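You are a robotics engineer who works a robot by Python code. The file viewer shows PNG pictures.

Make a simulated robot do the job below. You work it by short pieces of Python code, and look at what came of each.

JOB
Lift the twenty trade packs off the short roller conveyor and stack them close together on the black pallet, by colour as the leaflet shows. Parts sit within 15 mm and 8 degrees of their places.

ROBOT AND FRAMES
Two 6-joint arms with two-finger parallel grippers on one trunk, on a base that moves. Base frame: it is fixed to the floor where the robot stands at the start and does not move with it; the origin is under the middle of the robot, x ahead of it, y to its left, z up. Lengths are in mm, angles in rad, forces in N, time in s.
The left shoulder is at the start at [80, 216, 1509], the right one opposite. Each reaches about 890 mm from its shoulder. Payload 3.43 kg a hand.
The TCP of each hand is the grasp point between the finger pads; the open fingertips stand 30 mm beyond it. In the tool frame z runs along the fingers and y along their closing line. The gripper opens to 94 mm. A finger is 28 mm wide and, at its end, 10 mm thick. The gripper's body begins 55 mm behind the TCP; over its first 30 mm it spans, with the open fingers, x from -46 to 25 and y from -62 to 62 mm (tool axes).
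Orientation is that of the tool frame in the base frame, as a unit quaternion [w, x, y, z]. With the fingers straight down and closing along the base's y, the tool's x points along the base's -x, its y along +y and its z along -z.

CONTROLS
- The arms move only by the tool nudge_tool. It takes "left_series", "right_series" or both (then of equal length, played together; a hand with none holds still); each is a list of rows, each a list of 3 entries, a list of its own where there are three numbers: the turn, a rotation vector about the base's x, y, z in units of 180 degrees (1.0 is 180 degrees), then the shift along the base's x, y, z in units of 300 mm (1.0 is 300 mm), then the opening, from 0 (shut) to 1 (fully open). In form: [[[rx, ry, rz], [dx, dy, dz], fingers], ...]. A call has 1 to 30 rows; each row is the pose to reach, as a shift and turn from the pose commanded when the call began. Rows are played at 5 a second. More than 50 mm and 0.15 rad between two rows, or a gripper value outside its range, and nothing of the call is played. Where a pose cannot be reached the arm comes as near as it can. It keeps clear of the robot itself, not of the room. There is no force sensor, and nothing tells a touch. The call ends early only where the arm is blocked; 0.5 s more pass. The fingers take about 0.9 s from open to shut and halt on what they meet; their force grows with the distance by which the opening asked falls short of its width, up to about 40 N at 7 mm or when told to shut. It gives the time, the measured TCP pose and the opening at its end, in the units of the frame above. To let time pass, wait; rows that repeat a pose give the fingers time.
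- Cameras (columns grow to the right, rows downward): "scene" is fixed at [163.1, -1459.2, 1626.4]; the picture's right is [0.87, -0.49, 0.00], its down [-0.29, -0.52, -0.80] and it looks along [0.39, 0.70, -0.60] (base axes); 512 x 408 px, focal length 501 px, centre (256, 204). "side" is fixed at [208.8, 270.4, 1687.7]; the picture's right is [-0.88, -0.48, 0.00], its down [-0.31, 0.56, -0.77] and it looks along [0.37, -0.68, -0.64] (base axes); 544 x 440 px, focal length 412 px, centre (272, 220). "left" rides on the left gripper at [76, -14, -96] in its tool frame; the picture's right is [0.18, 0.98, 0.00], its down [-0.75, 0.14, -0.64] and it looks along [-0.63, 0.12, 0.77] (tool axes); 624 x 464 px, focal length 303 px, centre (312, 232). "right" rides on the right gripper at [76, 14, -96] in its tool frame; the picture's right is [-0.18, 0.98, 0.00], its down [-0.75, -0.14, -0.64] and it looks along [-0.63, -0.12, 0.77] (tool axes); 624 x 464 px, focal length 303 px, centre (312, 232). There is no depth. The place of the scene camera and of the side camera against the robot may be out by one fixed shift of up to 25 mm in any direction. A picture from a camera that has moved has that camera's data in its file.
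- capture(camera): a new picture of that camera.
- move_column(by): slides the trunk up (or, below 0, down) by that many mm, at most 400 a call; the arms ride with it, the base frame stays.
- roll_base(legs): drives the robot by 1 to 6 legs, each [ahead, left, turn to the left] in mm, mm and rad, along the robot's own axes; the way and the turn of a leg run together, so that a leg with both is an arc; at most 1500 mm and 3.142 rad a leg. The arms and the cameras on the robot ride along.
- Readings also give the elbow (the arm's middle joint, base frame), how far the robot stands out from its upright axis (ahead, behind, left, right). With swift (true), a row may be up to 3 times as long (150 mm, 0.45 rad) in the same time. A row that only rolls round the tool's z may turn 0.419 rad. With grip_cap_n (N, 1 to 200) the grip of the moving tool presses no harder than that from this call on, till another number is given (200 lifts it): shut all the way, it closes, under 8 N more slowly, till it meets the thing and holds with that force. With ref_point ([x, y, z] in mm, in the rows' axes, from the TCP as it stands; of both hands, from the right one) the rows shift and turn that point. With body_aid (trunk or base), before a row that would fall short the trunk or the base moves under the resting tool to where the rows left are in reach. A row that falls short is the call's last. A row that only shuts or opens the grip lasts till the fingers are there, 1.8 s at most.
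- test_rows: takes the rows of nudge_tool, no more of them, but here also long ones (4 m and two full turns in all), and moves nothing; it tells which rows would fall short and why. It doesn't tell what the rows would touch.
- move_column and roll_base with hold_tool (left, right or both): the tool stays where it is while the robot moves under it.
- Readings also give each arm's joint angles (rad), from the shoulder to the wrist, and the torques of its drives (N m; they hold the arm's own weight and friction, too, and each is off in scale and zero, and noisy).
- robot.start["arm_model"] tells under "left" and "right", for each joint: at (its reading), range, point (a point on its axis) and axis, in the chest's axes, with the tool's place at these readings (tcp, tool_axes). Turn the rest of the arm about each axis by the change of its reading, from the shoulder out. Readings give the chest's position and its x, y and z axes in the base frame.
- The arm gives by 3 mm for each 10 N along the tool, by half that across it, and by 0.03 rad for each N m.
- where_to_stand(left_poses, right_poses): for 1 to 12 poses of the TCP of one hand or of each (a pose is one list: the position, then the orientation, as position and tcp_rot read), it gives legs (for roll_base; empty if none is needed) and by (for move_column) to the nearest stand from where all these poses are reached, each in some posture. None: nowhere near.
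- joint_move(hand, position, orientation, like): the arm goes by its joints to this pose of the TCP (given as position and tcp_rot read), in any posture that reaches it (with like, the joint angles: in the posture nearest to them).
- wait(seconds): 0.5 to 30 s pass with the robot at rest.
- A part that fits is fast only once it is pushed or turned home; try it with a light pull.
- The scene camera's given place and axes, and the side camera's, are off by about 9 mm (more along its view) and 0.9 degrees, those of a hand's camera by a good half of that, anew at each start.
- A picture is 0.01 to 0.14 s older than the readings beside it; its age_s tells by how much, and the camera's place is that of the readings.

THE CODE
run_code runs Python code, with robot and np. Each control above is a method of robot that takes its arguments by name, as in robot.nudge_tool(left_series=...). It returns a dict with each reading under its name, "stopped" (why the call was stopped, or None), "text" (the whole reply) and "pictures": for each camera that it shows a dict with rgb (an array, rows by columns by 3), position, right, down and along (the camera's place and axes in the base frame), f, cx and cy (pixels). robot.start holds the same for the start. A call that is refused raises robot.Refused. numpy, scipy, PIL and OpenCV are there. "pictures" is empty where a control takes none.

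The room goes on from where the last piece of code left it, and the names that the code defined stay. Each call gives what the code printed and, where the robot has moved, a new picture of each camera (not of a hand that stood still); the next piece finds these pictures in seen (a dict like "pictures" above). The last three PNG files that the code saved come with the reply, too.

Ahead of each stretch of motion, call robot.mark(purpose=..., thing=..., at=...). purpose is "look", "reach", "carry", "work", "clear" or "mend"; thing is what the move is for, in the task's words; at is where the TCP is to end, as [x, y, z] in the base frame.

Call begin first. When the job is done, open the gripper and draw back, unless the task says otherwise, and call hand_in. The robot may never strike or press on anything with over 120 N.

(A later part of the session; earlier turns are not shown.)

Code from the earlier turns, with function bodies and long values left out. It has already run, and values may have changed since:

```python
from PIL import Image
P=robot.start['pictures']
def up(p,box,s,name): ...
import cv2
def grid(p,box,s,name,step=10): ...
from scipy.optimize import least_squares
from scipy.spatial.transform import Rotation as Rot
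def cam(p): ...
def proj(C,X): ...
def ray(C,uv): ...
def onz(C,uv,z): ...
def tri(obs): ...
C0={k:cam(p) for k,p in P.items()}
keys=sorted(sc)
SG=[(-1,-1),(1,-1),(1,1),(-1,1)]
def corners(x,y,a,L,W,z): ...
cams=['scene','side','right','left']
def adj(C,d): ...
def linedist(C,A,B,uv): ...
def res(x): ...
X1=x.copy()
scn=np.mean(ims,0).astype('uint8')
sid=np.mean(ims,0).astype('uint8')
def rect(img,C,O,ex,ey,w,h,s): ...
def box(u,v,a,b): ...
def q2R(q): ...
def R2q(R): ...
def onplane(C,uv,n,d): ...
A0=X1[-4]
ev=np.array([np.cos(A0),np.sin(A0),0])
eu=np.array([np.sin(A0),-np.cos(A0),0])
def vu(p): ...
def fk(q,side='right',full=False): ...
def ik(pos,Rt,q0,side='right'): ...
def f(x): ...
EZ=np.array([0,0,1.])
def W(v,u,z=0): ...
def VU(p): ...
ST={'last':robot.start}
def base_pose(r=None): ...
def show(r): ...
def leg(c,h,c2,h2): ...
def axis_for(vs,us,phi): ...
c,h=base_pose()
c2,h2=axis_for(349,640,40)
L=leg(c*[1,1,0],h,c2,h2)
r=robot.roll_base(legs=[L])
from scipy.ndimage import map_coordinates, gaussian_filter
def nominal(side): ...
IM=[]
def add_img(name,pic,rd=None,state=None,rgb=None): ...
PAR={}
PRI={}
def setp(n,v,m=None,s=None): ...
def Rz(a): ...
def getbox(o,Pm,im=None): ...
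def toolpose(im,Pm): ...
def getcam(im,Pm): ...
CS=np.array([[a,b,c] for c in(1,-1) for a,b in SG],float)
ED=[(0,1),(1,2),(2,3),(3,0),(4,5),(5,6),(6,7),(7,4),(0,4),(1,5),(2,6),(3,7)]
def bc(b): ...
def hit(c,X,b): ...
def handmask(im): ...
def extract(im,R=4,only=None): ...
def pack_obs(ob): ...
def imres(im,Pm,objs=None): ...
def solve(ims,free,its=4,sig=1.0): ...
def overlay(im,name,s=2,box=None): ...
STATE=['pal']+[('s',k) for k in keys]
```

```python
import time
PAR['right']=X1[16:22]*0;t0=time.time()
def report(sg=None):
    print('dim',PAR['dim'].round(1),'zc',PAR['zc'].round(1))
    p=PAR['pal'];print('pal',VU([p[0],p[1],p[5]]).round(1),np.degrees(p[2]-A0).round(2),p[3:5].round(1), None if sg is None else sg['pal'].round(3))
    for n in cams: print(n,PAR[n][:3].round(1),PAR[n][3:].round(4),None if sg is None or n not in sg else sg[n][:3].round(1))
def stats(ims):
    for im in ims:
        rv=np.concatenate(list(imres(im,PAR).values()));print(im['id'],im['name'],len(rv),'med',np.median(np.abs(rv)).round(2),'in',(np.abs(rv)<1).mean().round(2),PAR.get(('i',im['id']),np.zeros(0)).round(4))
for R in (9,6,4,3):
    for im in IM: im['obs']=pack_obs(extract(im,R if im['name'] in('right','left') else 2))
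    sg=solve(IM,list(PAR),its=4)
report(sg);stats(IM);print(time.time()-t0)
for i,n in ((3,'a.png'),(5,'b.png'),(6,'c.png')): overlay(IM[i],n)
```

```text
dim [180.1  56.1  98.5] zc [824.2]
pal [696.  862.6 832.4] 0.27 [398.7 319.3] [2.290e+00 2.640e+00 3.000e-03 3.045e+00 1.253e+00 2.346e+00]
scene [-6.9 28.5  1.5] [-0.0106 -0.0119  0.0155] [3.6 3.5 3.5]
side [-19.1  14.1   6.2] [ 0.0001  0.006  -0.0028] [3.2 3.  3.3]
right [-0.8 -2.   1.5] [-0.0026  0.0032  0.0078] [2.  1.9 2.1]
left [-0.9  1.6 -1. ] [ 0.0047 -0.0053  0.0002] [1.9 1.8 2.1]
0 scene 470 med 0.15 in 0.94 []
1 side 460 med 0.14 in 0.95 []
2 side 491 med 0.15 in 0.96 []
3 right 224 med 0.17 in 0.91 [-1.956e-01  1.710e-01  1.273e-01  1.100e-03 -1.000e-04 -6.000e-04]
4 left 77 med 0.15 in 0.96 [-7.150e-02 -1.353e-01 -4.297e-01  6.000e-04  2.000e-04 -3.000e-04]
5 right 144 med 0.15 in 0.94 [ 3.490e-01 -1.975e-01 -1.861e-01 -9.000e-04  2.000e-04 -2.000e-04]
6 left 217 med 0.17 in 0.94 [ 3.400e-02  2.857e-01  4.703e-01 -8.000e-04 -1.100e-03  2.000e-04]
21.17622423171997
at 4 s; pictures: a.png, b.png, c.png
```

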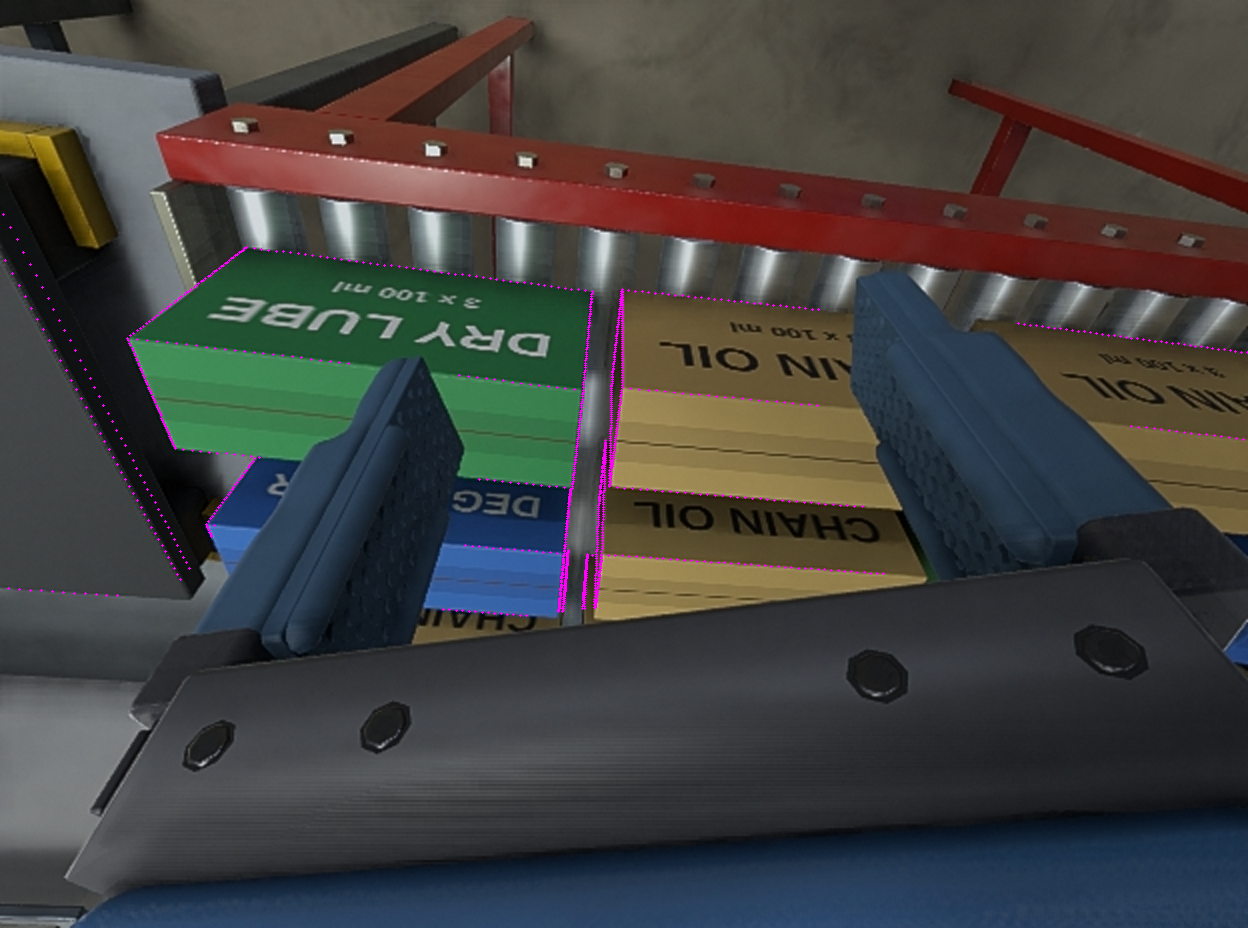

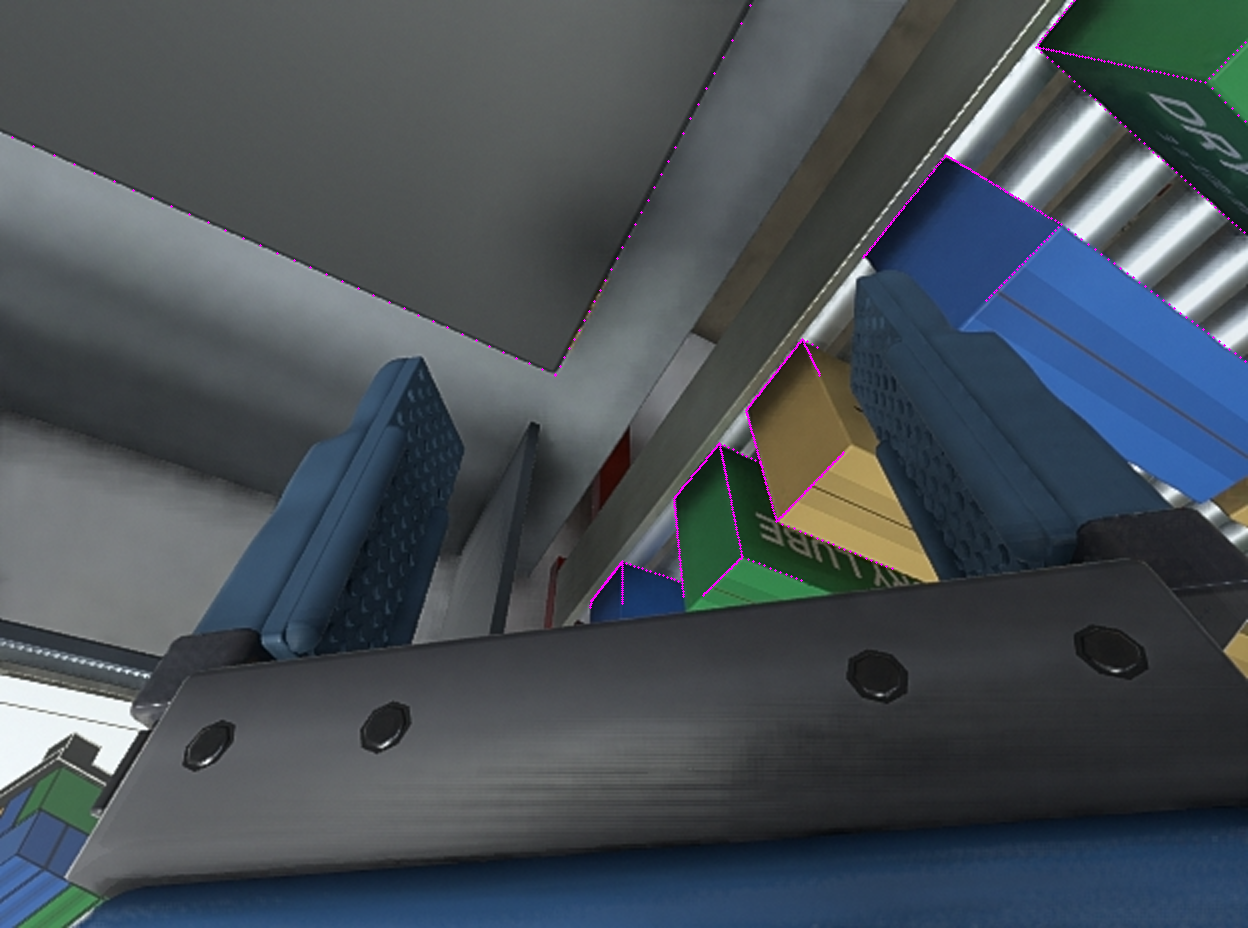

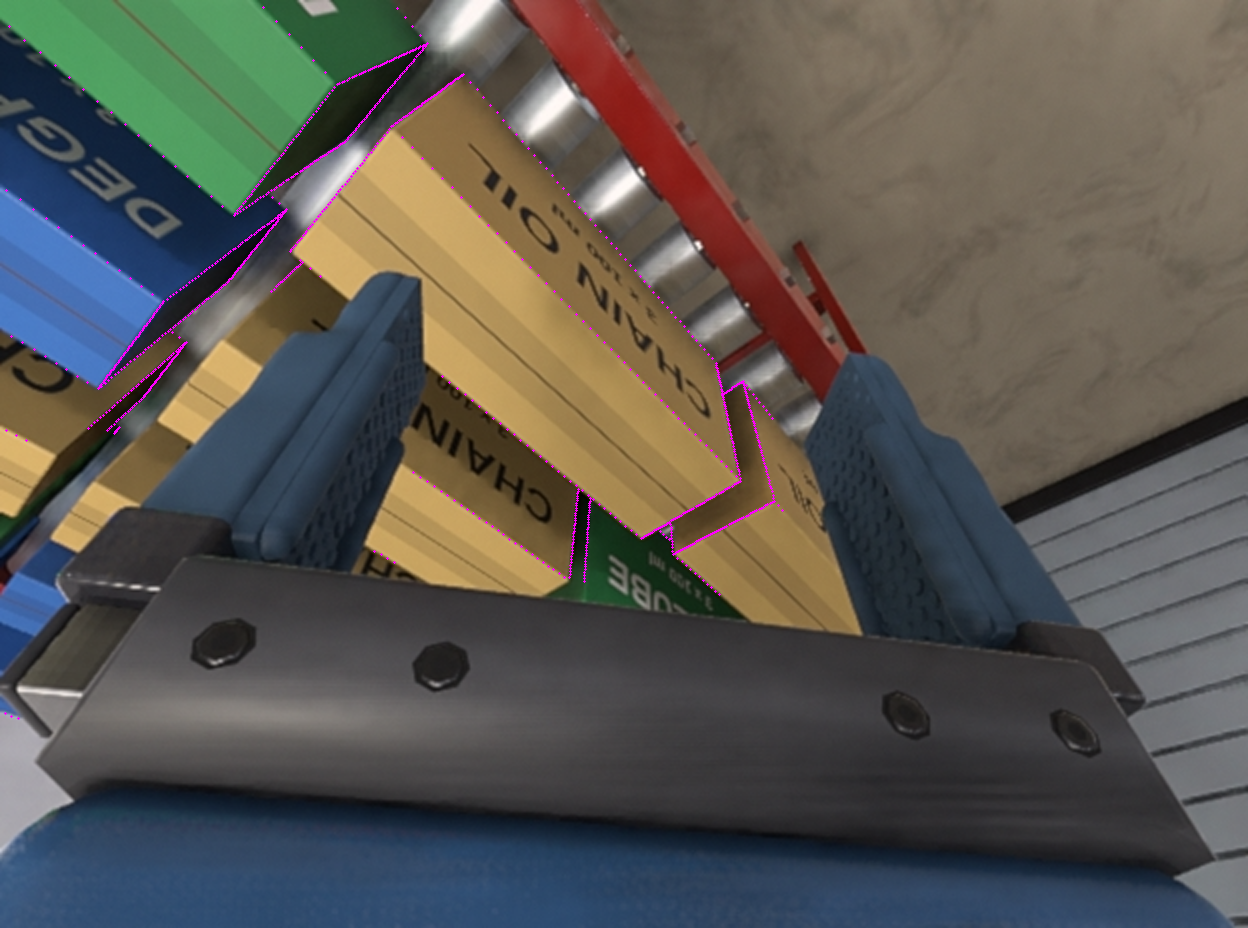

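```python
def Rtool(psi):
    a=A0+psi;x=np.array([np.cos(a),np.sin(a),0]);z=-EZ;return np.array([x,np.cross(z,x),z]).T
CMD={}
def sync(r,sides=('right','left')):
    for s_ in sides:
        R=q2R(r[s_+'_tcp_rot']);CMD[s_]=[np.array(r[s_+'_position'],float),R,CMD[s_][2] if s_ in CMD else 1.0]
def torows(path,side='right'):
    p0,R0,_=CMD[side]
    return [[(Rot.from_matrix(R@R0.T).as_rotvec()/np.pi).tolist(),((p-p0)/300).tolist(),float(g)] for p,R,g in path]
def play(path,left=None,**kw):
    a=dict(right_series=torows(path))
    if left: a['left_series']=torows(left,'left')
    r=robot.nudge_tool(**a,**kw);ST['last']=r;CMD['right']=list(path[-1])
    if left: CMD['left']=list(left[-1])
    e=np.array(r['right_position'])-path[-1][0];er=Rot.from_matrix(q2R(r['right_tcp_rot'])@path[-1][1].T).as_rotvec()
    show(r);print('   err vuz',VU(e).round(1),VU(er).round(4))
    if r['stopped']: print(r['text']);sync(r,('right',));raise RuntimeError('stopped')
    return r
def slerp(Ra,Rb,t): return Rot.from_rotvec(t*Rot.from_matrix(Rb@Ra.T).as_rotvec()).as_matrix()@Ra
def sm(t): t=np.clip(t,0,1);return t*t*(3-2*t)
def line(a,b,n): return [(a[0]+(b[0]-a[0])*t,slerp(a[1],b[1],t),a[2]+(b[2]-a[2])*t) for t in sm(np.arange(1,n+1)/n)]
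def src(k):
    p=PAR[('s',k)];return np.array([p[0],p[1],PAR['zc'][0]+PAR['dim'][2]]),p[2]-A0
for k in keys: print(k,VU(src(k)[0]).round(1),np.degrees(src(k)[1]).round(1),end=' | ')
sync(ST['last']);CMD['right'][:2]=IM[5]['pt'].copy(),IM[5]['Rt'].copy()
top,dy=src((2,0));tgt=(top+[0,0,62],Rtool(dy-np.pi/2),0.8)
path=line(CMD['right'],tgt,10)
c,h=base_pose();lp=c*[1,1,0]+Rz(h)@[290,215,1021]
left=line(CMD['left'],(lp,CMD['left'][1],1.0),10)
print(robot.test_rows(right_series=torows(path),left_series=torows(left,'left'))['text'])
robot.mark(purpose='reach',thing='tan trade pack',at=(top+[0,0,6]).tolist())
r=play(path,left);print(r['pictures'].keys())
```

```text
(0, 0) [586.4 454.7 922.7] -1.1 | (0, 1) [584.4 257.7 922.7] 0.5 | (0, 2) [580.2  58.5 922.7] -0.9 | (0, 3) [ 582.  -139.6  922.7] 0.2 | (1, 0) [690.4 456.9 922.7] -0.5 | (1, 1) [688.4 256.3 922.7] 0.7 | (1, 2) [691.2  60.3 922.7] 1.0 | (1, 3) [ 690.9 -140.5  922.7] -1.1 | (2, 0) [798.1 454.9 922.7] 0.3 | (2, 1) [799.5 259.5 922.7] 1.0 | (2, 2) [796.7  62.7 922.7] 0.8 | (2, 3) [ 789.9 -137.2  922.7] -0.5 | (3, 0) [886.3 455.2 922.7] -1.0 | (3, 1) [895.5 260.1 922.7] 1.8 | (3, 2) [910.3  60.5 922.7] 1.2 | (3, 3) [ 903.8 -139.2  922.7] -0.3 | (4, 0) [1016.7  456.5  922.7] 0.6 | (4, 1) [1013.   255.1  922.7] -0.8 | (4, 2) [1014.5   57.3  922.7] 0.1 | (4, 3) [1011.5 -136.4  922.7] -0.6 | every row is in reach
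t 6.7 stopped None | tcp [799.5 454.6 980.9] w 76.1 | axis [ 147.6  531.6 1508.4] phi 39.11 sh [345. 649.] q [0.279, 0.396, 0.0, 1.283, -0.003, -1.682, -1.173]
   err vuz [ 1.3 -0.3 -3.8] [-0.006  -0.0019 -0.0017]
dict_keys([])
at 7 s; pictures: scene, right, left, side
```

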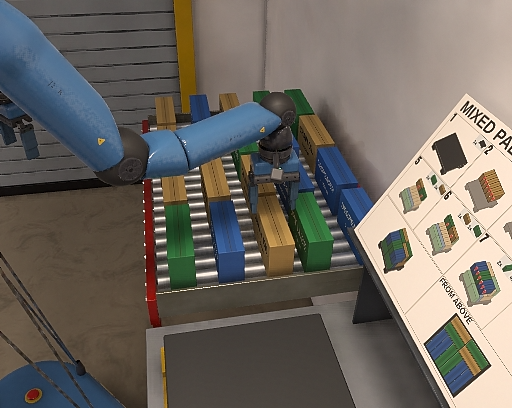

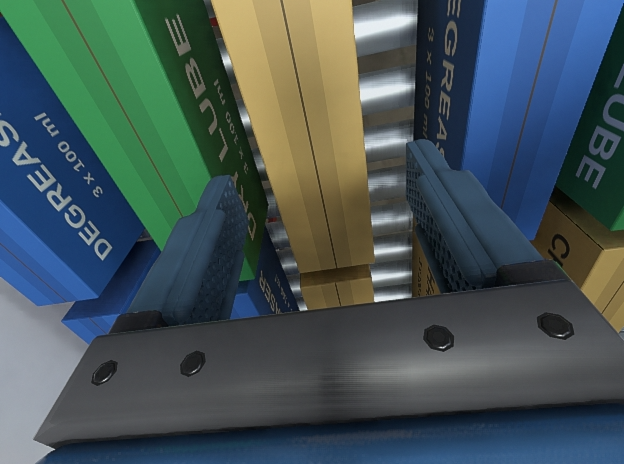

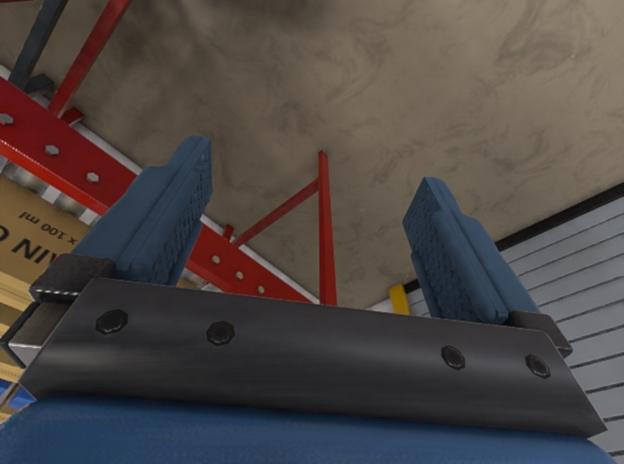

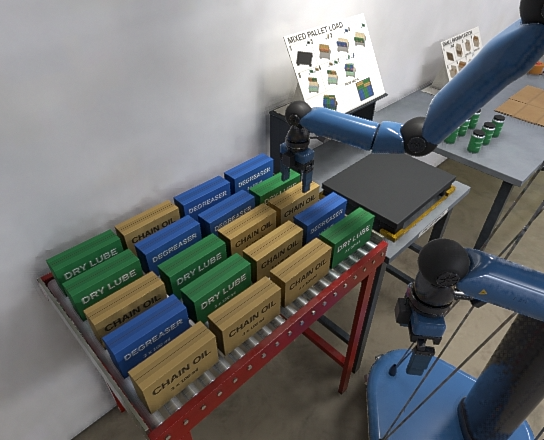

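```python
rc=robot.capture(camera='right');print({k:v for k,v in rc.items() if k not in('pictures','text')})
def newimg(name,rd=None,pic=None,mask=None,state=None):
    if pic is None:
        rc=robot.capture(camera=name);pic=rc['pictures'][name];rd=rc if 'right_position' in rc else ST['last']
    im=add_img(name,pic,rd,list(state or STATE));im['id']=len(IM)-1
    if mask: im['mask']=mask
    if name in('right','left'): setp(('i',im['id']),[0]*6,s=[.8,.8,.6,.002,.002,.002])
    return im
a=newimg('right');print(a['diff'],VU(a['pt']))
b=newimg('side',mask=[[(278,95),(315,95),(450,125),(440,160),(318,150),(314,195),(280,185)]])
overlay(a,'c.png')
for R in (5,3):
    for im in IM: im['obs']=pack_obs(extract(im,R if im['name'] in('right','left') else 2))
    sg=solve(IM,list(PAR),its=4)
report(sg);stats(IM)
overlay(a,'a.png');overlay(b,'b.png',6,(310,135,480,255))
```

```text
{'stopped': None, 'taken': ''}
(array([-2.0880687 ,  1.63895782,  0.61637283]), array([0.00157059, 0.00019988, 0.00030392])) [798.2082028  454.13330066 981.20818641]
dim [179.9  55.9  98.4] zc [824.4]
pal [698.6 863.  832.1] 0.33 [399.  319.6] [1.606 1.927 0.003 2.513 1.115 2.291]
scene [-4.3 27.4  2.8] [-0.0115 -0.0117  0.0163] [3.  2.9 3.3]
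side [-18.2  12.1   4.9] [-0.0004  0.0053 -0.002 ] [2.5 2.4 3. ]
right [-2.6 -3.8  1.1] [-0.0037  0.0028  0.0061] [1.2 1.1 2.1]
left [-2.  -0.3 -0.7] [ 0.0045 -0.0062 -0.0007] [1.3 1.3 2.1]
0 scene 469 med 0.14 in 0.94 []
1 side 460 med 0.15 in 0.96 []
2 side 491 med 0.16 in 0.96 []
3 right 220 med 0.18 in 0.91 [-0.2969  0.2161 -0.1729  0.0012 -0.     -0.0006]
4 left 78 med 0.18 in 0.99 [ 1.044e-01 -1.391e-01 -4.391e-01  6.000e-04  2.000e-04 -1.000e-04]
5 right 143 med 0.16 in 0.94 [ 0.1313 -0.5687 -0.2035 -0.0013  0.     -0.0007]
6 left 221 med 0.19 in 0.93 [-7.100e-03  1.263e-01  4.678e-01 -8.000e-04 -1.100e-03  2.000e-04]
7 right 188 med 0.18 in 0.97 [8.710e-02 5.687e-01 3.296e-01 3.000e-04 5.000e-04 7.000e-04]
8 side 548 med 0.16 in 0.97 []
at 7 s; pictures: c.png, a.png, b.png
```

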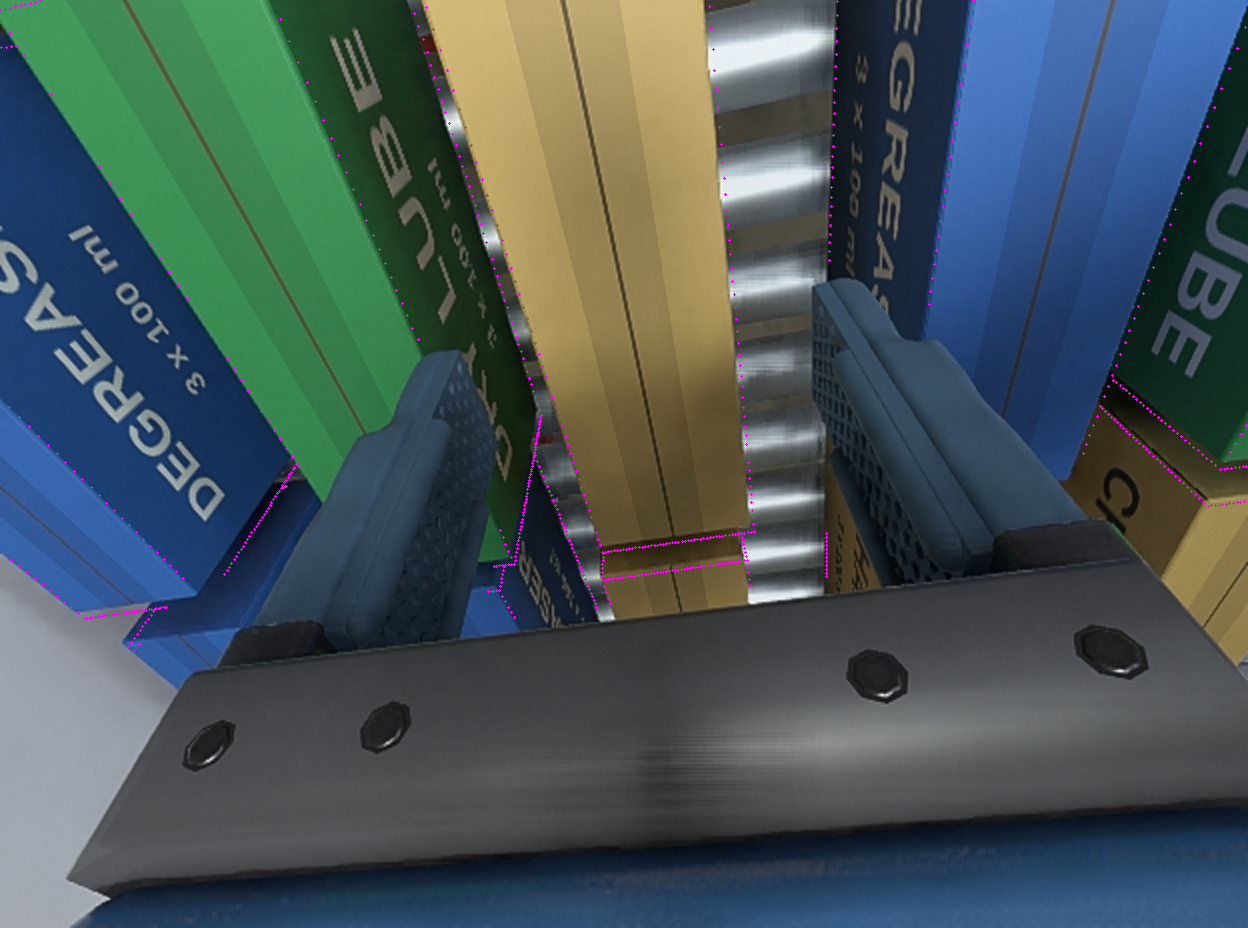

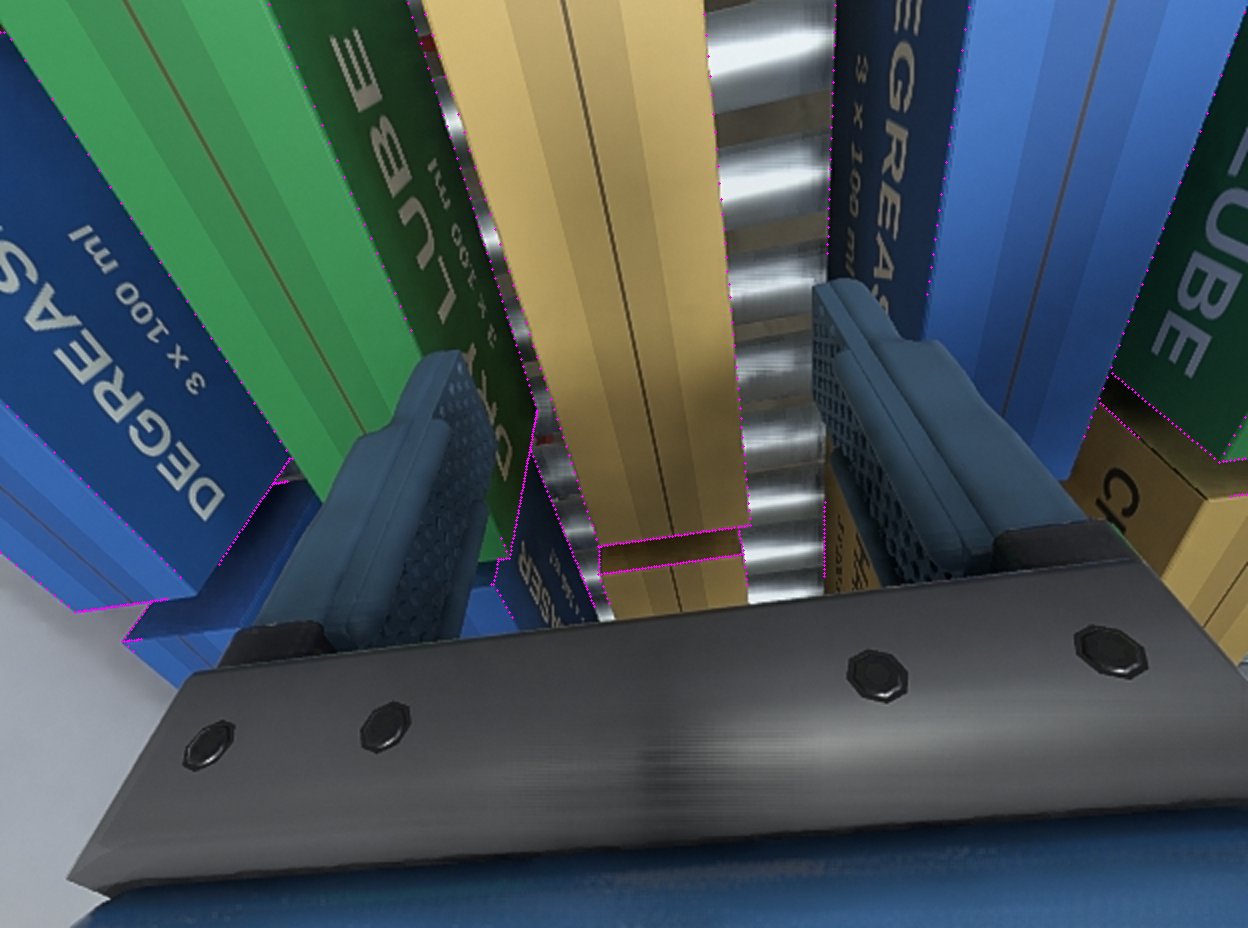

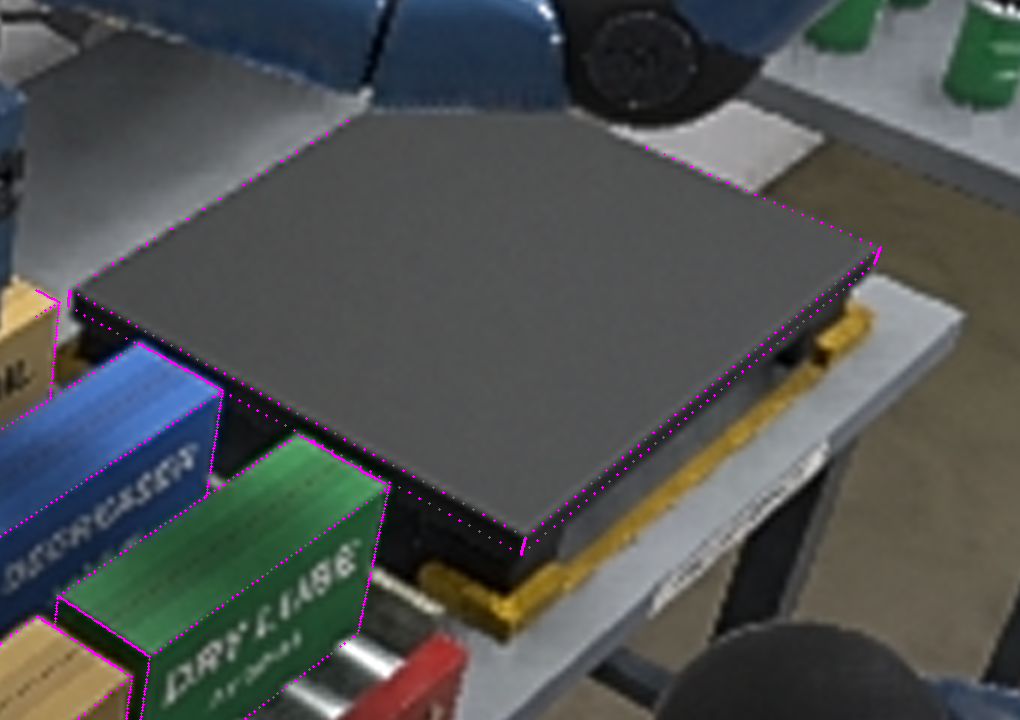

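```python
PRI['dim']=(np.array([180,56,98.5]),np.array([.3,.3,1.]));PRI['pal']=(np.r_[PAR['pal'][:3],400,320,832],np.array([30,30,.05,.5,.5,20]))
sg=solve(IM,list(PAR),its=3);report(sg)
def toolcam():
    c0,R0=nominal('right');d=PAR['right'];C=dict(C0['right']);C['c']=c0+d[:3];C['R']=R0@Rot.from_rotvec(d[3:]).as_matrix().T;return C
for uv in [(428,139),(452,135),(477,165),(445,173),(211,179),(198,180),(172,216),(196,212),(406.5,144),(229,175.5)]: print(uv,onplane(toolcam(),uv,[1,0,0],14).round(1))
top,dy=src((2,0));print(VU(top))
off=a['pt']-CMD['right'][0];print('offset',VU(off))
tgt=(top+[0,0,8]-off*[0.5,0.5,0.8],Rtool(dy-np.pi/2),0.8)
path=line(CMD['right'],tgt,3);path+=[(tgt[0],tgt[1],0.0)]
r=play(path)
```

```text
dim [180.   56.   98.4] zc [824.3]
pal [698.6 863.8 832. ] 0.33 [400. 320.] [1.506 1.147 0.003 0.492 0.445 2.192]
scene [-4.7 26.7  3.4] [-0.0116 -0.0116  0.0163] [2.8 2.1 3. ]
side [-18.3  12.8   5.3] [-0.0005  0.0053 -0.0021] [2.3 1.8 2.7]
right [-2.4 -3.9  1.1] [-0.0037  0.0028  0.0061] [1.  1.1 2.1]
left [-1.9 -0.2 -0.8] [ 0.0044 -0.0062 -0.0007] [1.2 1.2 2.1]
(428, 139) [14.  48.6 27.8]
(452, 135) [14.  58.2 27.5]
(477, 165) [14.  57.5  1.2]
(445, 173) [14.  46.1 -0.6]
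(211, 179) [ 14.  -48.   26.8]
(198, 180) [ 14.  -54.7  28.1]
(172, 216) [ 14.  -57.4   1. ]
(196, 212) [ 14.  -47.3   1. ]
(406.5, 144) [14.  39.4 26.7]
(229, 175.5) [ 14.  -39.4  27.1]
[800.58965003 455.33330095 922.71581905]
offset [ 0.06588877 -0.78348425 -3.47557825]
t 8.8 stopped None | tcp [800.6 456.6 931.2] w 54.3 | axis [ 147.8  531.8 1508.4] phi 39.11 sh [346. 649.] q [0.283, 0.417, 0.0, 1.094, -0.002, -1.517, -1.18]
   err vuz [ 0.1  0.9 -2.3] [-0.0037 -0.0051  0.0021]
at 9 s; pictures: scene, right, side
```

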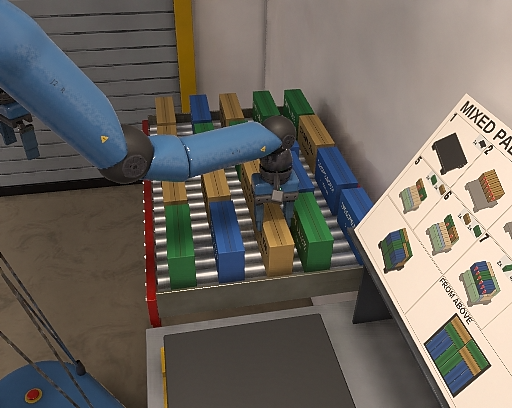

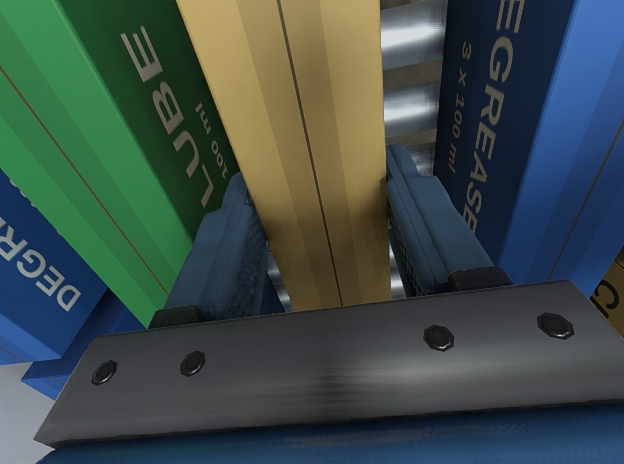

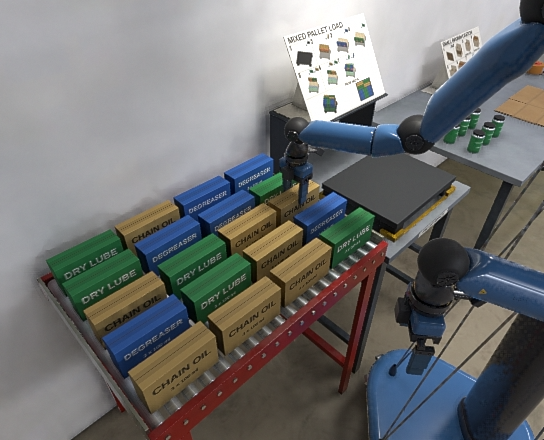

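```python
def ff(t):
    C=toolcam();C['c']=np.array([76,14,-96])+t
    return (proj(C,[[14,47,30],[14,-47,30],[-14,47,30],[-14,-47,30],[14,38,30],[14,-38,30]])-np.array([(428,139),(211,179),(425.5,195),(231,225),(406.5,144),(229,175.5)])).ravel()
s=least_squares(ff,[0,0,0]);print(s.x,s.fun.round(1))
PRI['right']=(np.r_[s.x,0,0,0],np.array([1.2,.7,.8,.006,.006,.006]))
g1=newimg('right');g1['state']=[o for o in STATE if o!=('s',(2,0))]+[('h',0)]
top,dy=src((2,0));hh=(top-g1['pt'])@g1['Rt'];setp(('h',0),[hh[0],0,hh[2],0,0,0],s=[2,.5,3,.01,.01,.01])
for R in (5,3):
    g1['obs']=pack_obs(extract(g1,R));sg=solve(IM,list(PAR),its=3)
report(sg);stats(IM[-3:]);print(PAR[('h',0)].round(3),sg[('h',0)].round(3),(src((2,0))[0]-toolpose(g1,PAR)[0])@g1['Rt'])

def sep(a,b):
    ax=[a[1][:,i] for i in range(3)]+[b[1][:,i] for i in range(3)]
    ax+=[np.cross(a[1][:,i],b[1][:,j]) for i in range(3) for j in range(3)]
    A=np.array(ax);n=np.linalg.norm(A,axis=1);A=A[n>1e-3]/n[n>1e-3,None]
    return (np.abs(A@(a[0]-b[0]))-np.abs(A@a[1])@a[2]-np.abs(A@b[1])@b[2]).max()
RL=np.array([ev,-eu,EZ]).T
FIX={'shelf':(W(985,865,1020),RL,np.array([100,245,22.])),'panel':(W(1000,650,890),RL,np.array([85,15,130.])),
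 'leaflet':(W(980,865,1167),RL@Rot.from_rotvec([0,np.radians(30),0]).as_matrix(),np.array([12,225,155.])),
 'conv':(W(800,160,790),RL,np.array([300,415,30.])),'stop':(W(800,560,810),RL,np.array([300,8,32.]))}
def handboxes(p,R,w):
    bs=[((-14,14),(w/2,w/2+10),(1,30)),((-14,14),(-w/2-10,-w/2),(1,30)),((-14,14),(w/2,w/2+15),(-55,1)),((-14,14),(-w/2-15,-w/2),(-55,1)),((-46,25),(-62,62),(-85,-55)),((45,105),(-15,45),(-125,-70)),((-55,55),(-62,62),(-260,-85))]
    return [(p+R@np.mean(b,1),R,np.diff(b,axis=1)[:,0]/2) for b in map(np.array,bs)]
def heldbox(p,R,h):
    L,Wd,H=PAR['dim'];Rb=R@Rot.from_rotvec(h[3:6]).as_matrix()@np.array([[0,1,0],[1,0,0],[0,0,-1.]]);return p+R@h[:3]-Rb[:,2]*H/2,Rb,np.array([Wd/2,L/2,H/2])
def shoulder(r=None):
    c,h=base_pose(r);return c+Rz(h)@[79.7,-215.5,0.2],h
L1=np.hypot(np.hypot(63.8,60.6),353.5);L2=np.hypot(np.hypot(221.6,210.7),93.2)
def aik(p,R,sh):
    s,h=sh;w=p-205*R[:,2]-s;d=np.hypot(w[0],w[1]);e=np.r_[w[:2]/d,0];D=np.linalg.norm(w)
    cw=np.clip((L2**2+D*D-L1**2)/(2*L2*D),-1,1);el=np.arctan2(w[2],d)+np.arccos(cw)+np.radians(6.64)
    a5=e*np.cos(el)+EZ*np.sin(el);j1=(h-np.arctan2(w[1],w[0])+np.pi)%(2*np.pi)-np.pi
    return dict(q6=np.arccos(a5@R[:,2]),D=D,j1=j1,e=e)
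def relieve(p,R,sh,lim=1.975):
    t=0
    while aik(p,R,sh)['q6']>lim and t<0.5:
        e=aik(p,R,sh)['e'];R=Rot.from_rotvec(np.cross(e,EZ)*0.002).as_matrix()@R;t+=0.002
    return R
def check(path,held=None,skip=(),w=None,start=None,sh=None,verbose=True):
    sh=sh or shoulder();Wb=dict(FIX);Wb.update({o:getbox(o,PAR) for o in STATE if o not in skip and o[0]!='h'})
    prev=start or CMD['right']
    for n,(p,R,g) in enumerate(path):
        best=[(999,None),(999,None)]
        for t in(.5,1):
            pp=prev[0]+(p-prev[0])*t;RR=slerp(prev[1],R,t)
            for i,bs in enumerate((handboxes(pp,RR,max(g*94,54.3)),[heldbox(pp,RR,held)] if held is not None else [])):
                for b in bs:
                    for o,wb in Wb.items():
                        if np.linalg.norm(b[0]-wb[0])>np.linalg.norm(b[2])+np.linalg.norm(wb[2])+60: continue
                        d=sep(b,wb)
                        if d<best[i][0]: best[i]=(round(d,1),o)
        k=aik(p,R,sh)
        if verbose: print(n,VU(p).round(),'st',round(np.linalg.norm(p-prev[0])),round(Rot.from_matrix(R@prev[1].T).magnitude(),2),'tilt',round(np.degrees(np.arccos(min(1,-R[2,2]))),1),'g',round(g,2),'q6 %.2f D %.0f j1 %.2f'%(k['q6'],k['D'],k['j1']),'hand',*best[0],*(('pack',*best[1]) if held is not None else ()))
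        prev=(p,R,g)
def dense(pts,rad):
    pts=[np.array(p,float) for p in pts];out=[pts[0]];tag=[0.]
    def seg(a,b,t0,t1):
        n=max(1,int(np.linalg.norm(b-a)/2))
        for t in np.arange(1,n+1)/n: out.append(a+(b-a)*t);tag.append(t0+(t1-t0)*t)
    for i in range(1,len(pts)):
        la=np.linalg.norm(pts[i]-pts[i-1])
        if i<len(pts)-1:
            lb=np.linalg.norm(pts[i+1]-pts[i]);ra,rb=rad[i-1];ra=min(ra,np.linalg.norm(pts[i]-out[-1])*.98);rb=min(rb,lb*.6)
            A=pts[i]+(pts[i-1]-pts[i])*ra/la;B=pts[i]+(pts[i+1]-pts[i])*rb/lb;seg(out[-1],A,tag[-1],i-ra/la)
            for t in np.arange(1,25)/24: out.append((1-t)**2*A+2*t*(1-t)*pts[i]+t*t*B);tag.append((1-t)**2*(i-ra/la)+2*t*(1-t)*i+t*t*(i+rb/lb))
        else: seg(out[-1],pts[i],tag[-1],i)
    return np.array(out),np.array(tag)
def timeit(Pp,Rs,Gs,v0=14,v1=9,vmax=47,acc=22):
    ds=np.linalg.norm(np.diff(Pp,axis=0),axis=1)+1e-6;RR=Rot.from_matrix(np.array(Rs));da=(RR[1:]*RR[:-1].inv()).magnitude()
    T=np.diff(Pp,axis=0)/ds[:,None];kap=np.r_[0,np.linalg.norm(np.diff(T,axis=0),axis=1)/ds[1:]]+1e-6
    v=np.minimum(np.minimum(vmax,0.14*ds/(da+1e-9)),np.maximum(np.sqrt(1.6*acc/kap),18));v[0]=min(v[0],v0);v[-1]=min(v[-1],v1)
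    for i in range(1,len(v)): v[i]=min(v[i],np.sqrt(v[i-1]**2+2*acc*ds[i]))
    for i in range(len(v)-2,-1,-1): v[i]=min(v[i],np.sqrt(v[i+1]**2+2*acc*ds[i]))
    t=np.r_[0,np.cumsum(ds/v)];n=int(np.ceil(t[-1]));out=[]
    for tt in np.arange(1,n+1)*t[-1]/n:
        f=min(np.interp(tt,t,np.arange(len(t))),len(t)-1-1e-9);i=int(f);f-=i
        out.append((Pp[i]+(Pp[i+1]-Pp[i])*f,slerp(Rs[i],Rs[i+1],f),float(np.clip(Gs[i]+(Gs[i+1]-Gs[i])*f,0,1))))
    return out
def ease(t): t=np.clip(t,0,1);return 0.65*t+0.35*sm(t)
def route(pts,rad,R0,R1,rot,g0=0,g1=0,gr=(0,1),sh=None,**kw):
    sh=sh or shoulder();Pp,tag=dense(pts,rad)
    Rs=[relieve(p,slerp(R0,R1,ease((t-rot[0])/(rot[1]-rot[0]))),sh) for p,t in zip(Pp,tag)]
    Gs=[g0+(g1-g0)*np.clip((t-gr[0])/(gr[1]-gr[0]),0,1) for t in tag]
    return timeit(Pp,Rs,Gs,**kw)
def palframe():
    p=PAR['pal'];return np.array([p[0],p[1],p[5]]),np.array([np.cos(p[2]),np.sin(p[2]),0]),np.array([np.sin(p[2]),-np.cos(p[2]),0])
def PV(x): o,a,b=palframe();d=np.array(x)-o;return np.array([d@a,d@b,d[2]])
def placepose(v,u,layer,cross,lean,h,dyaw=0):
    # lean: 0 or angle; crosswise packs lean to the left (-u), lengthwise ones to the robot (-v)
    o,a,b=palframe();L,Wd,H=PAR['dim'];B=o+a*v+b*u+EZ*H*layer
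    R=Rtool(PAR['pal'][2]-A0+dyaw-(np.pi if cross else np.pi/2))@Rot.from_rotvec(h[3:6]).as_matrix().T
    p=B+EZ*H-R@h[:3];out=(-b if cross else -a)*np.sign(lean);E=B+out*Wd/2
    Q=Rot.from_rotvec(np.cross(EZ,out)*abs(lean)).as_matrix()
    return E+Q@(p-E),Q@R
HELD=PAR[('h',0)].copy();STATE.remove(('s',(2,0)))
pp,Rp=placepose(61.5,153.75,0,True,0,HELD);p0,R0,_=CMD['right']
zc=1060;path=route([p0,[*p0[:2],zc],[*pp[:2],zc-15],pp+[0,0,25]],[(15,30),(70,60)],R0,Rp,(1.03,2.3))
check(path,HELD);print(robot.test_rows(right_series=torows(path))['text'])
```

```text
[-4.41629592 -4.24150196  7.52252591] [ 0.3 -0.  -0.9 -0.8 -0.3  1.2  1.5  1.6 -0.8 -0.9  0.4 -0.8]
dim [179.9  55.9  98.5] zc [818.9]
pal [699.3 863.3 826.6] 0.36 [400.  319.9] [1.097 0.841 0.003 0.492 0.443 1.028]
scene [-3.2 27.1 -2.7] [-0.0113 -0.0114  0.0167] [2.4 1.8 2.3]
side [-17.4  12.3  -0.3] [-0.0005  0.0057 -0.0019] [2.2 1.6 2. ]
right [-3.6 -4.3  6.6] [-0.0044  0.0029  0.0053] [0.7 0.4 0.7]
left [-2.5 -0.5  4.4] [ 0.0042 -0.0056 -0.001 ] [1.1 1.  1. ]
7 right 188 med 0.18 in 0.97 [ 1.181e-01 -3.240e-02  3.674e-01 -1.000e-04  3.000e-04  4.000e-04]
8 side 548 med 0.16 in 0.97 []
9 right 106 med 0.19 in 0.98 [0.4114 0.4374 0.0832 0.0008 0.0007 0.0006]
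[-9.7400e-01 -1.6800e-01  1.6894e+01 -0.0000e+00 -2.0000e-03 -0.0000e+00] [2.    0.374 0.846 0.01  0.006 0.003] [-0.77563871 -0.23067076 14.34924589]
0 [801. 456. 956.] st 22 0.0 tilt 0.0 g 0.0 q6 1.60 D 604 j1 0.28 hand 23.1 ('s', (3, 0)) pack 7.3 stop
1 [801. 456. 997.] st 41 0.0 tilt 0.0 g 0.0 q6 1.73 D 582 j1 0.28 hand 28.9 ('s', (3, 0)) pack 14.4 ('s', (2, 1))
2 [ 801.  456. 1036.] st 39 0.0 tilt 0.0 g 0.0 q6 1.84 D 562 j1 0.28 hand 69.1 ('s', (1, 0)) pack 14.4 ('s', (2, 1))
3 [ 800.  462. 1056.] st 21 0.0 tilt 0.0 g 0.0 q6 1.91 D 550 j1 0.29 hand 98.5 ('s', (1, 0)) pack 17.8 ('s', (2, 1))
4 [ 798.  496. 1059.] st 34 0.03 tilt 0.0 g 0.0 q6 1.94 D 536 j1 0.36 hand 87.6 leaflet pack 33.4 ('s', (3, 0))
5 [ 795.  541. 1058.] st 45 0.08 tilt 0.0 g 0.0 q6 1.95 D 523 j1 0.45 hand 76.2 leaflet pack 29.2 ('s', (3, 0))
6 [ 791.  586. 1057.] st 45 0.09 tilt 0.0 g 0.0 q6 1.97 D 514 j1 0.54 hand 56.3 shelf pack 24.1 ('s', (3, 0))
7 [ 788.  631. 1055.] st 45 0.1 tilt 0.0 g 0.0 q6 1.97 D 508 j1 0.64 hand 52.5 shelf pack 22.7 ('s', (3, 0))
8 [ 785.  676. 1054.] st 45 0.1 tilt 0.0 g 0.0 q6 1.97 D 506 j1 0.75 hand 54.1 shelf pack 36.3 ('s', (3, 0))
9 [ 782.  722. 1053.] st 45 0.11 tilt 0.0 g 0.0 q6 1.97 D 508 j1 0.85 hand 57.6 shelf pack 34.7 shelf
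10 [ 779.  767. 1052.] st 45 0.11 tilt 0.1 g 0.0 q6 1.95 D 515 j1 0.95 hand 61.7 shelf pack 30.8 shelf
11 [ 775.  812. 1050.] st 45 0.12 tilt 0.1 g 0.0 q6 1.94 D 525 j1 1.05 hand 63.4 shelf pack 27.8 shelf
12 [ 772.  857. 1049.] st 45 0.12 tilt 0.1 g 0.0 q6 1.91 D 539 j1 1.14 hand 62.2 shelf pack 25.9 shelf
13 [ 769.  902. 1048.] st 45 0.12 tilt 0.1 g 0.0 q6 1.88 D 556 j1 1.22 hand 61.0 shelf pack 25.2 shelf
14 [ 766.  947. 1047.] st 45 0.11 tilt 0.1 g 0.0 q6 1.84 D 576 j1 1.30 hand 59.8 shelf pack 25.4 shelf
15 [ 764.  978. 1043.] st 31 0.13 tilt 0.1 g 0.0 q6 1.79 D 593 j1 1.35 hand 56.5 shelf pack 25.9 shelf
16 [ 762.  995. 1036.] st 18 0.14 tilt 0.1 g 0.0 q6 1.75 D 604 j1 1.37 hand 60.0 shelf pack 26.9 shelf
17 [ 762. 1006. 1028.] st 14 0.14 tilt 0.1 g 0.0 q6 1.71 D 614 j1 1.39 hand 67.7 shelf pack 28.8 shelf
18 [ 761. 1014. 1014.] st 16 0.09 tilt 0.1 g 0.0 q6 1.65 D 625 j1 1.40 hand 65.7 shelf pack 31.5 shelf
19 [ 761. 1016.  983.] st 31 0.0 tilt 0.1 g 0.0 q6 1.55 D 641 j1 1.41 hand 68.6 shelf pack 33.0 shelf
20 [ 761. 1016.  967.] st 16 0.0 tilt 0.1 g 0.0 q6 1.49 D 649 j1 1.41 hand 68.6 shelf pack 25.0 pal
every row is in reach
at 9 s; pictures: scene, side
```

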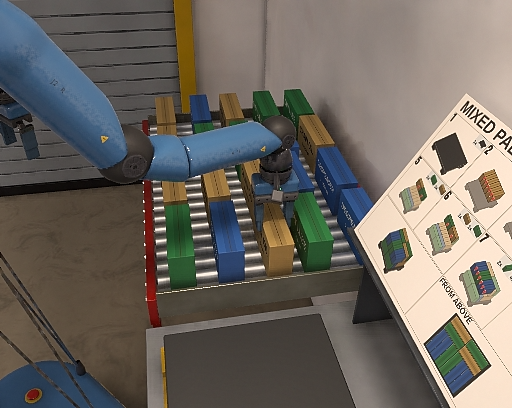

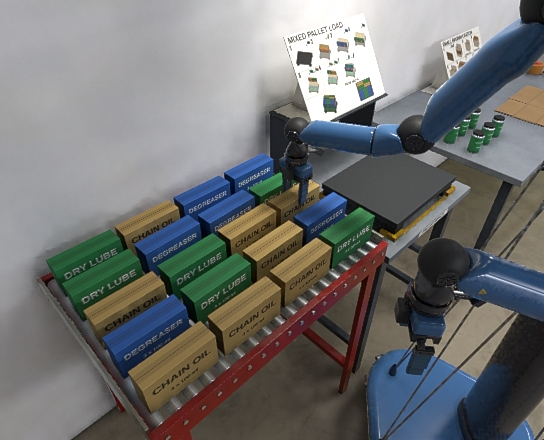

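```python
def drawhand(name,box,s,fn,w=54.3,rgb=None,pose=None):
    if rgb is None: rgb=np.mean([np.array(robot.capture(camera=name)['pictures'][name]['rgb']).astype(float) for _ in range(4)],0).astype('uint8')
    p,R=pose or toolpose(g1,PAR);C=adj(C0[name],PAR[name]) if name!='right' else getcam(g1,PAR)
    im=cv2.resize(rgb[box[1]:box[3],box[0]:box[2]],None,fx=s,fy=s,interpolation=cv2.INTER_CUBIC);im2=im.copy()
    for b in handboxes(p,R,w)[:2]:
        q=((proj(C,bc(b))-box[:2])*s).astype(int)
        for i,j in ED: cv2.line(im2,tuple(map(int,q[i])),tuple(map(int,q[j])),(255,0,255),1)
    Image.fromarray(np.hstack([im,im2])).save(fn)
drawhand('side',(280,165,325,215),12,'a.png');drawhand('scene',(248,175,302,240),10,'b.png');drawhand('right',(350,120,470,310),4,'c.png')
```

```text
at 9 s; pictures: a.png, b.png, c.png
```

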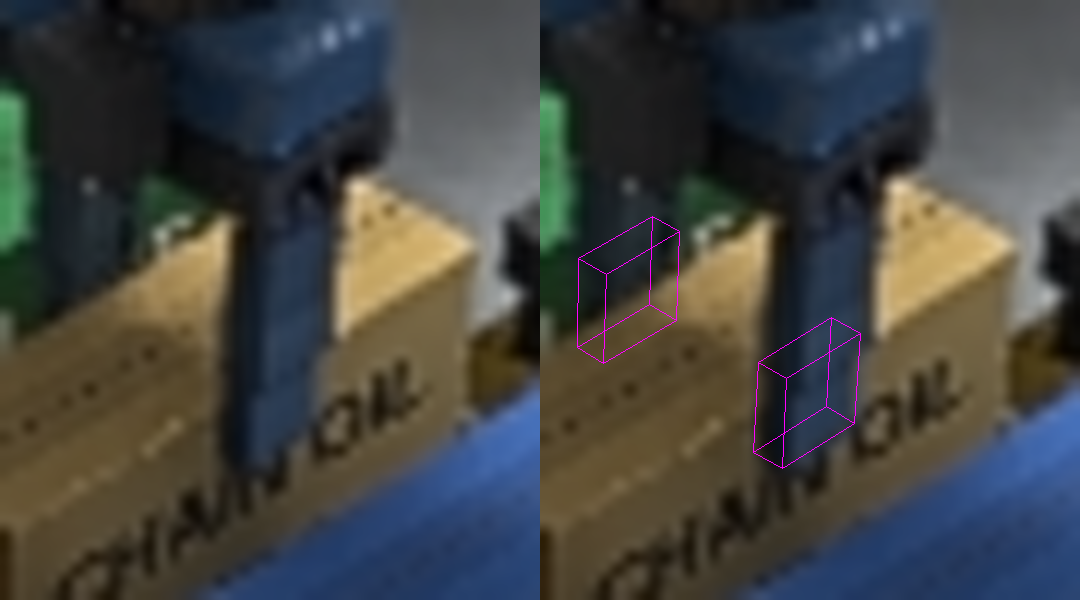

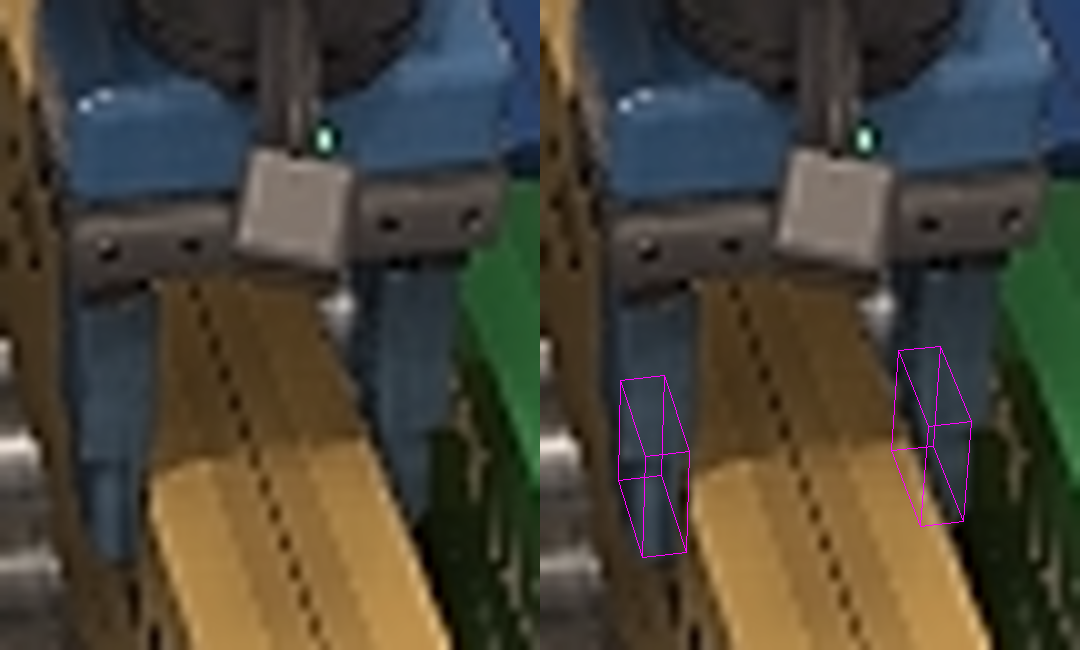

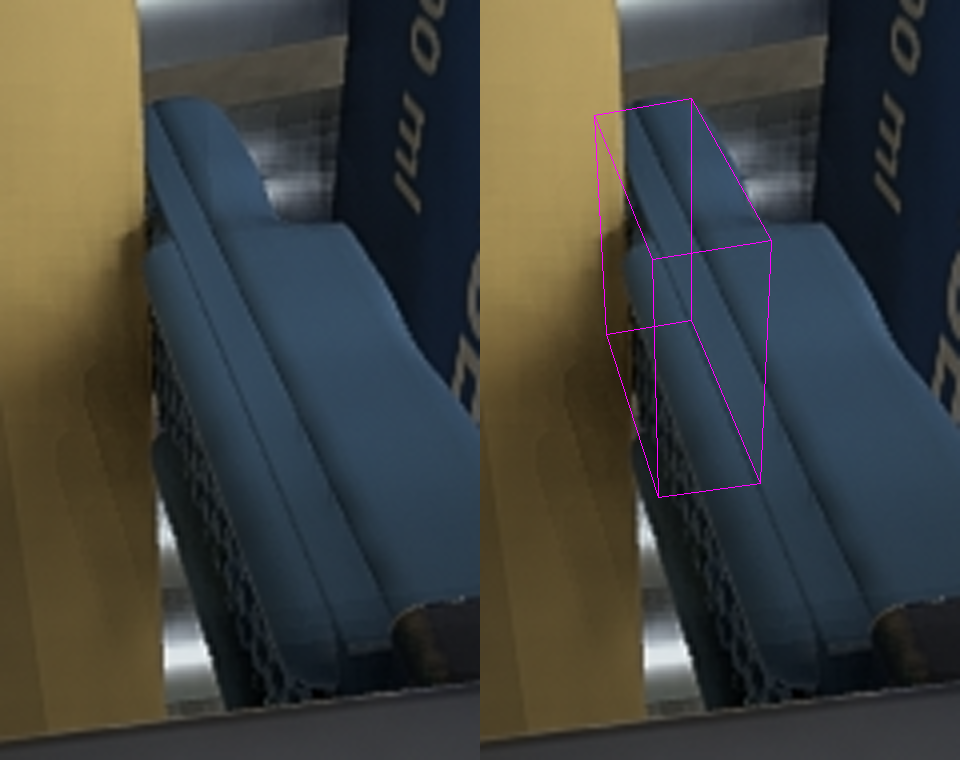

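```python
def strip(ims,boxes,s,fn):
    o=[]
    for im,b in zip(ims,boxes):
        grid({'rgb':(255*(im['rgb']/255.)**0.7)},b,s,'t.png',10);o.append(np.array(Image.open('t.png')))
    Image.fromarray(np.hstack(o)).save(fn)
import os
strip([IM[5],IM[7],IM[9]],[(420,125,510,215),(395,130,485,220),(372,135,462,225)],5,'a.png')
strip([IM[5],IM[7],IM[9]],[(145,165,235,255),(165,160,255,250),(190,160,280,250)],5,'b.png');os.remove('t.png')
```

```text
at 9 s; pictures: a.png, b.png
```

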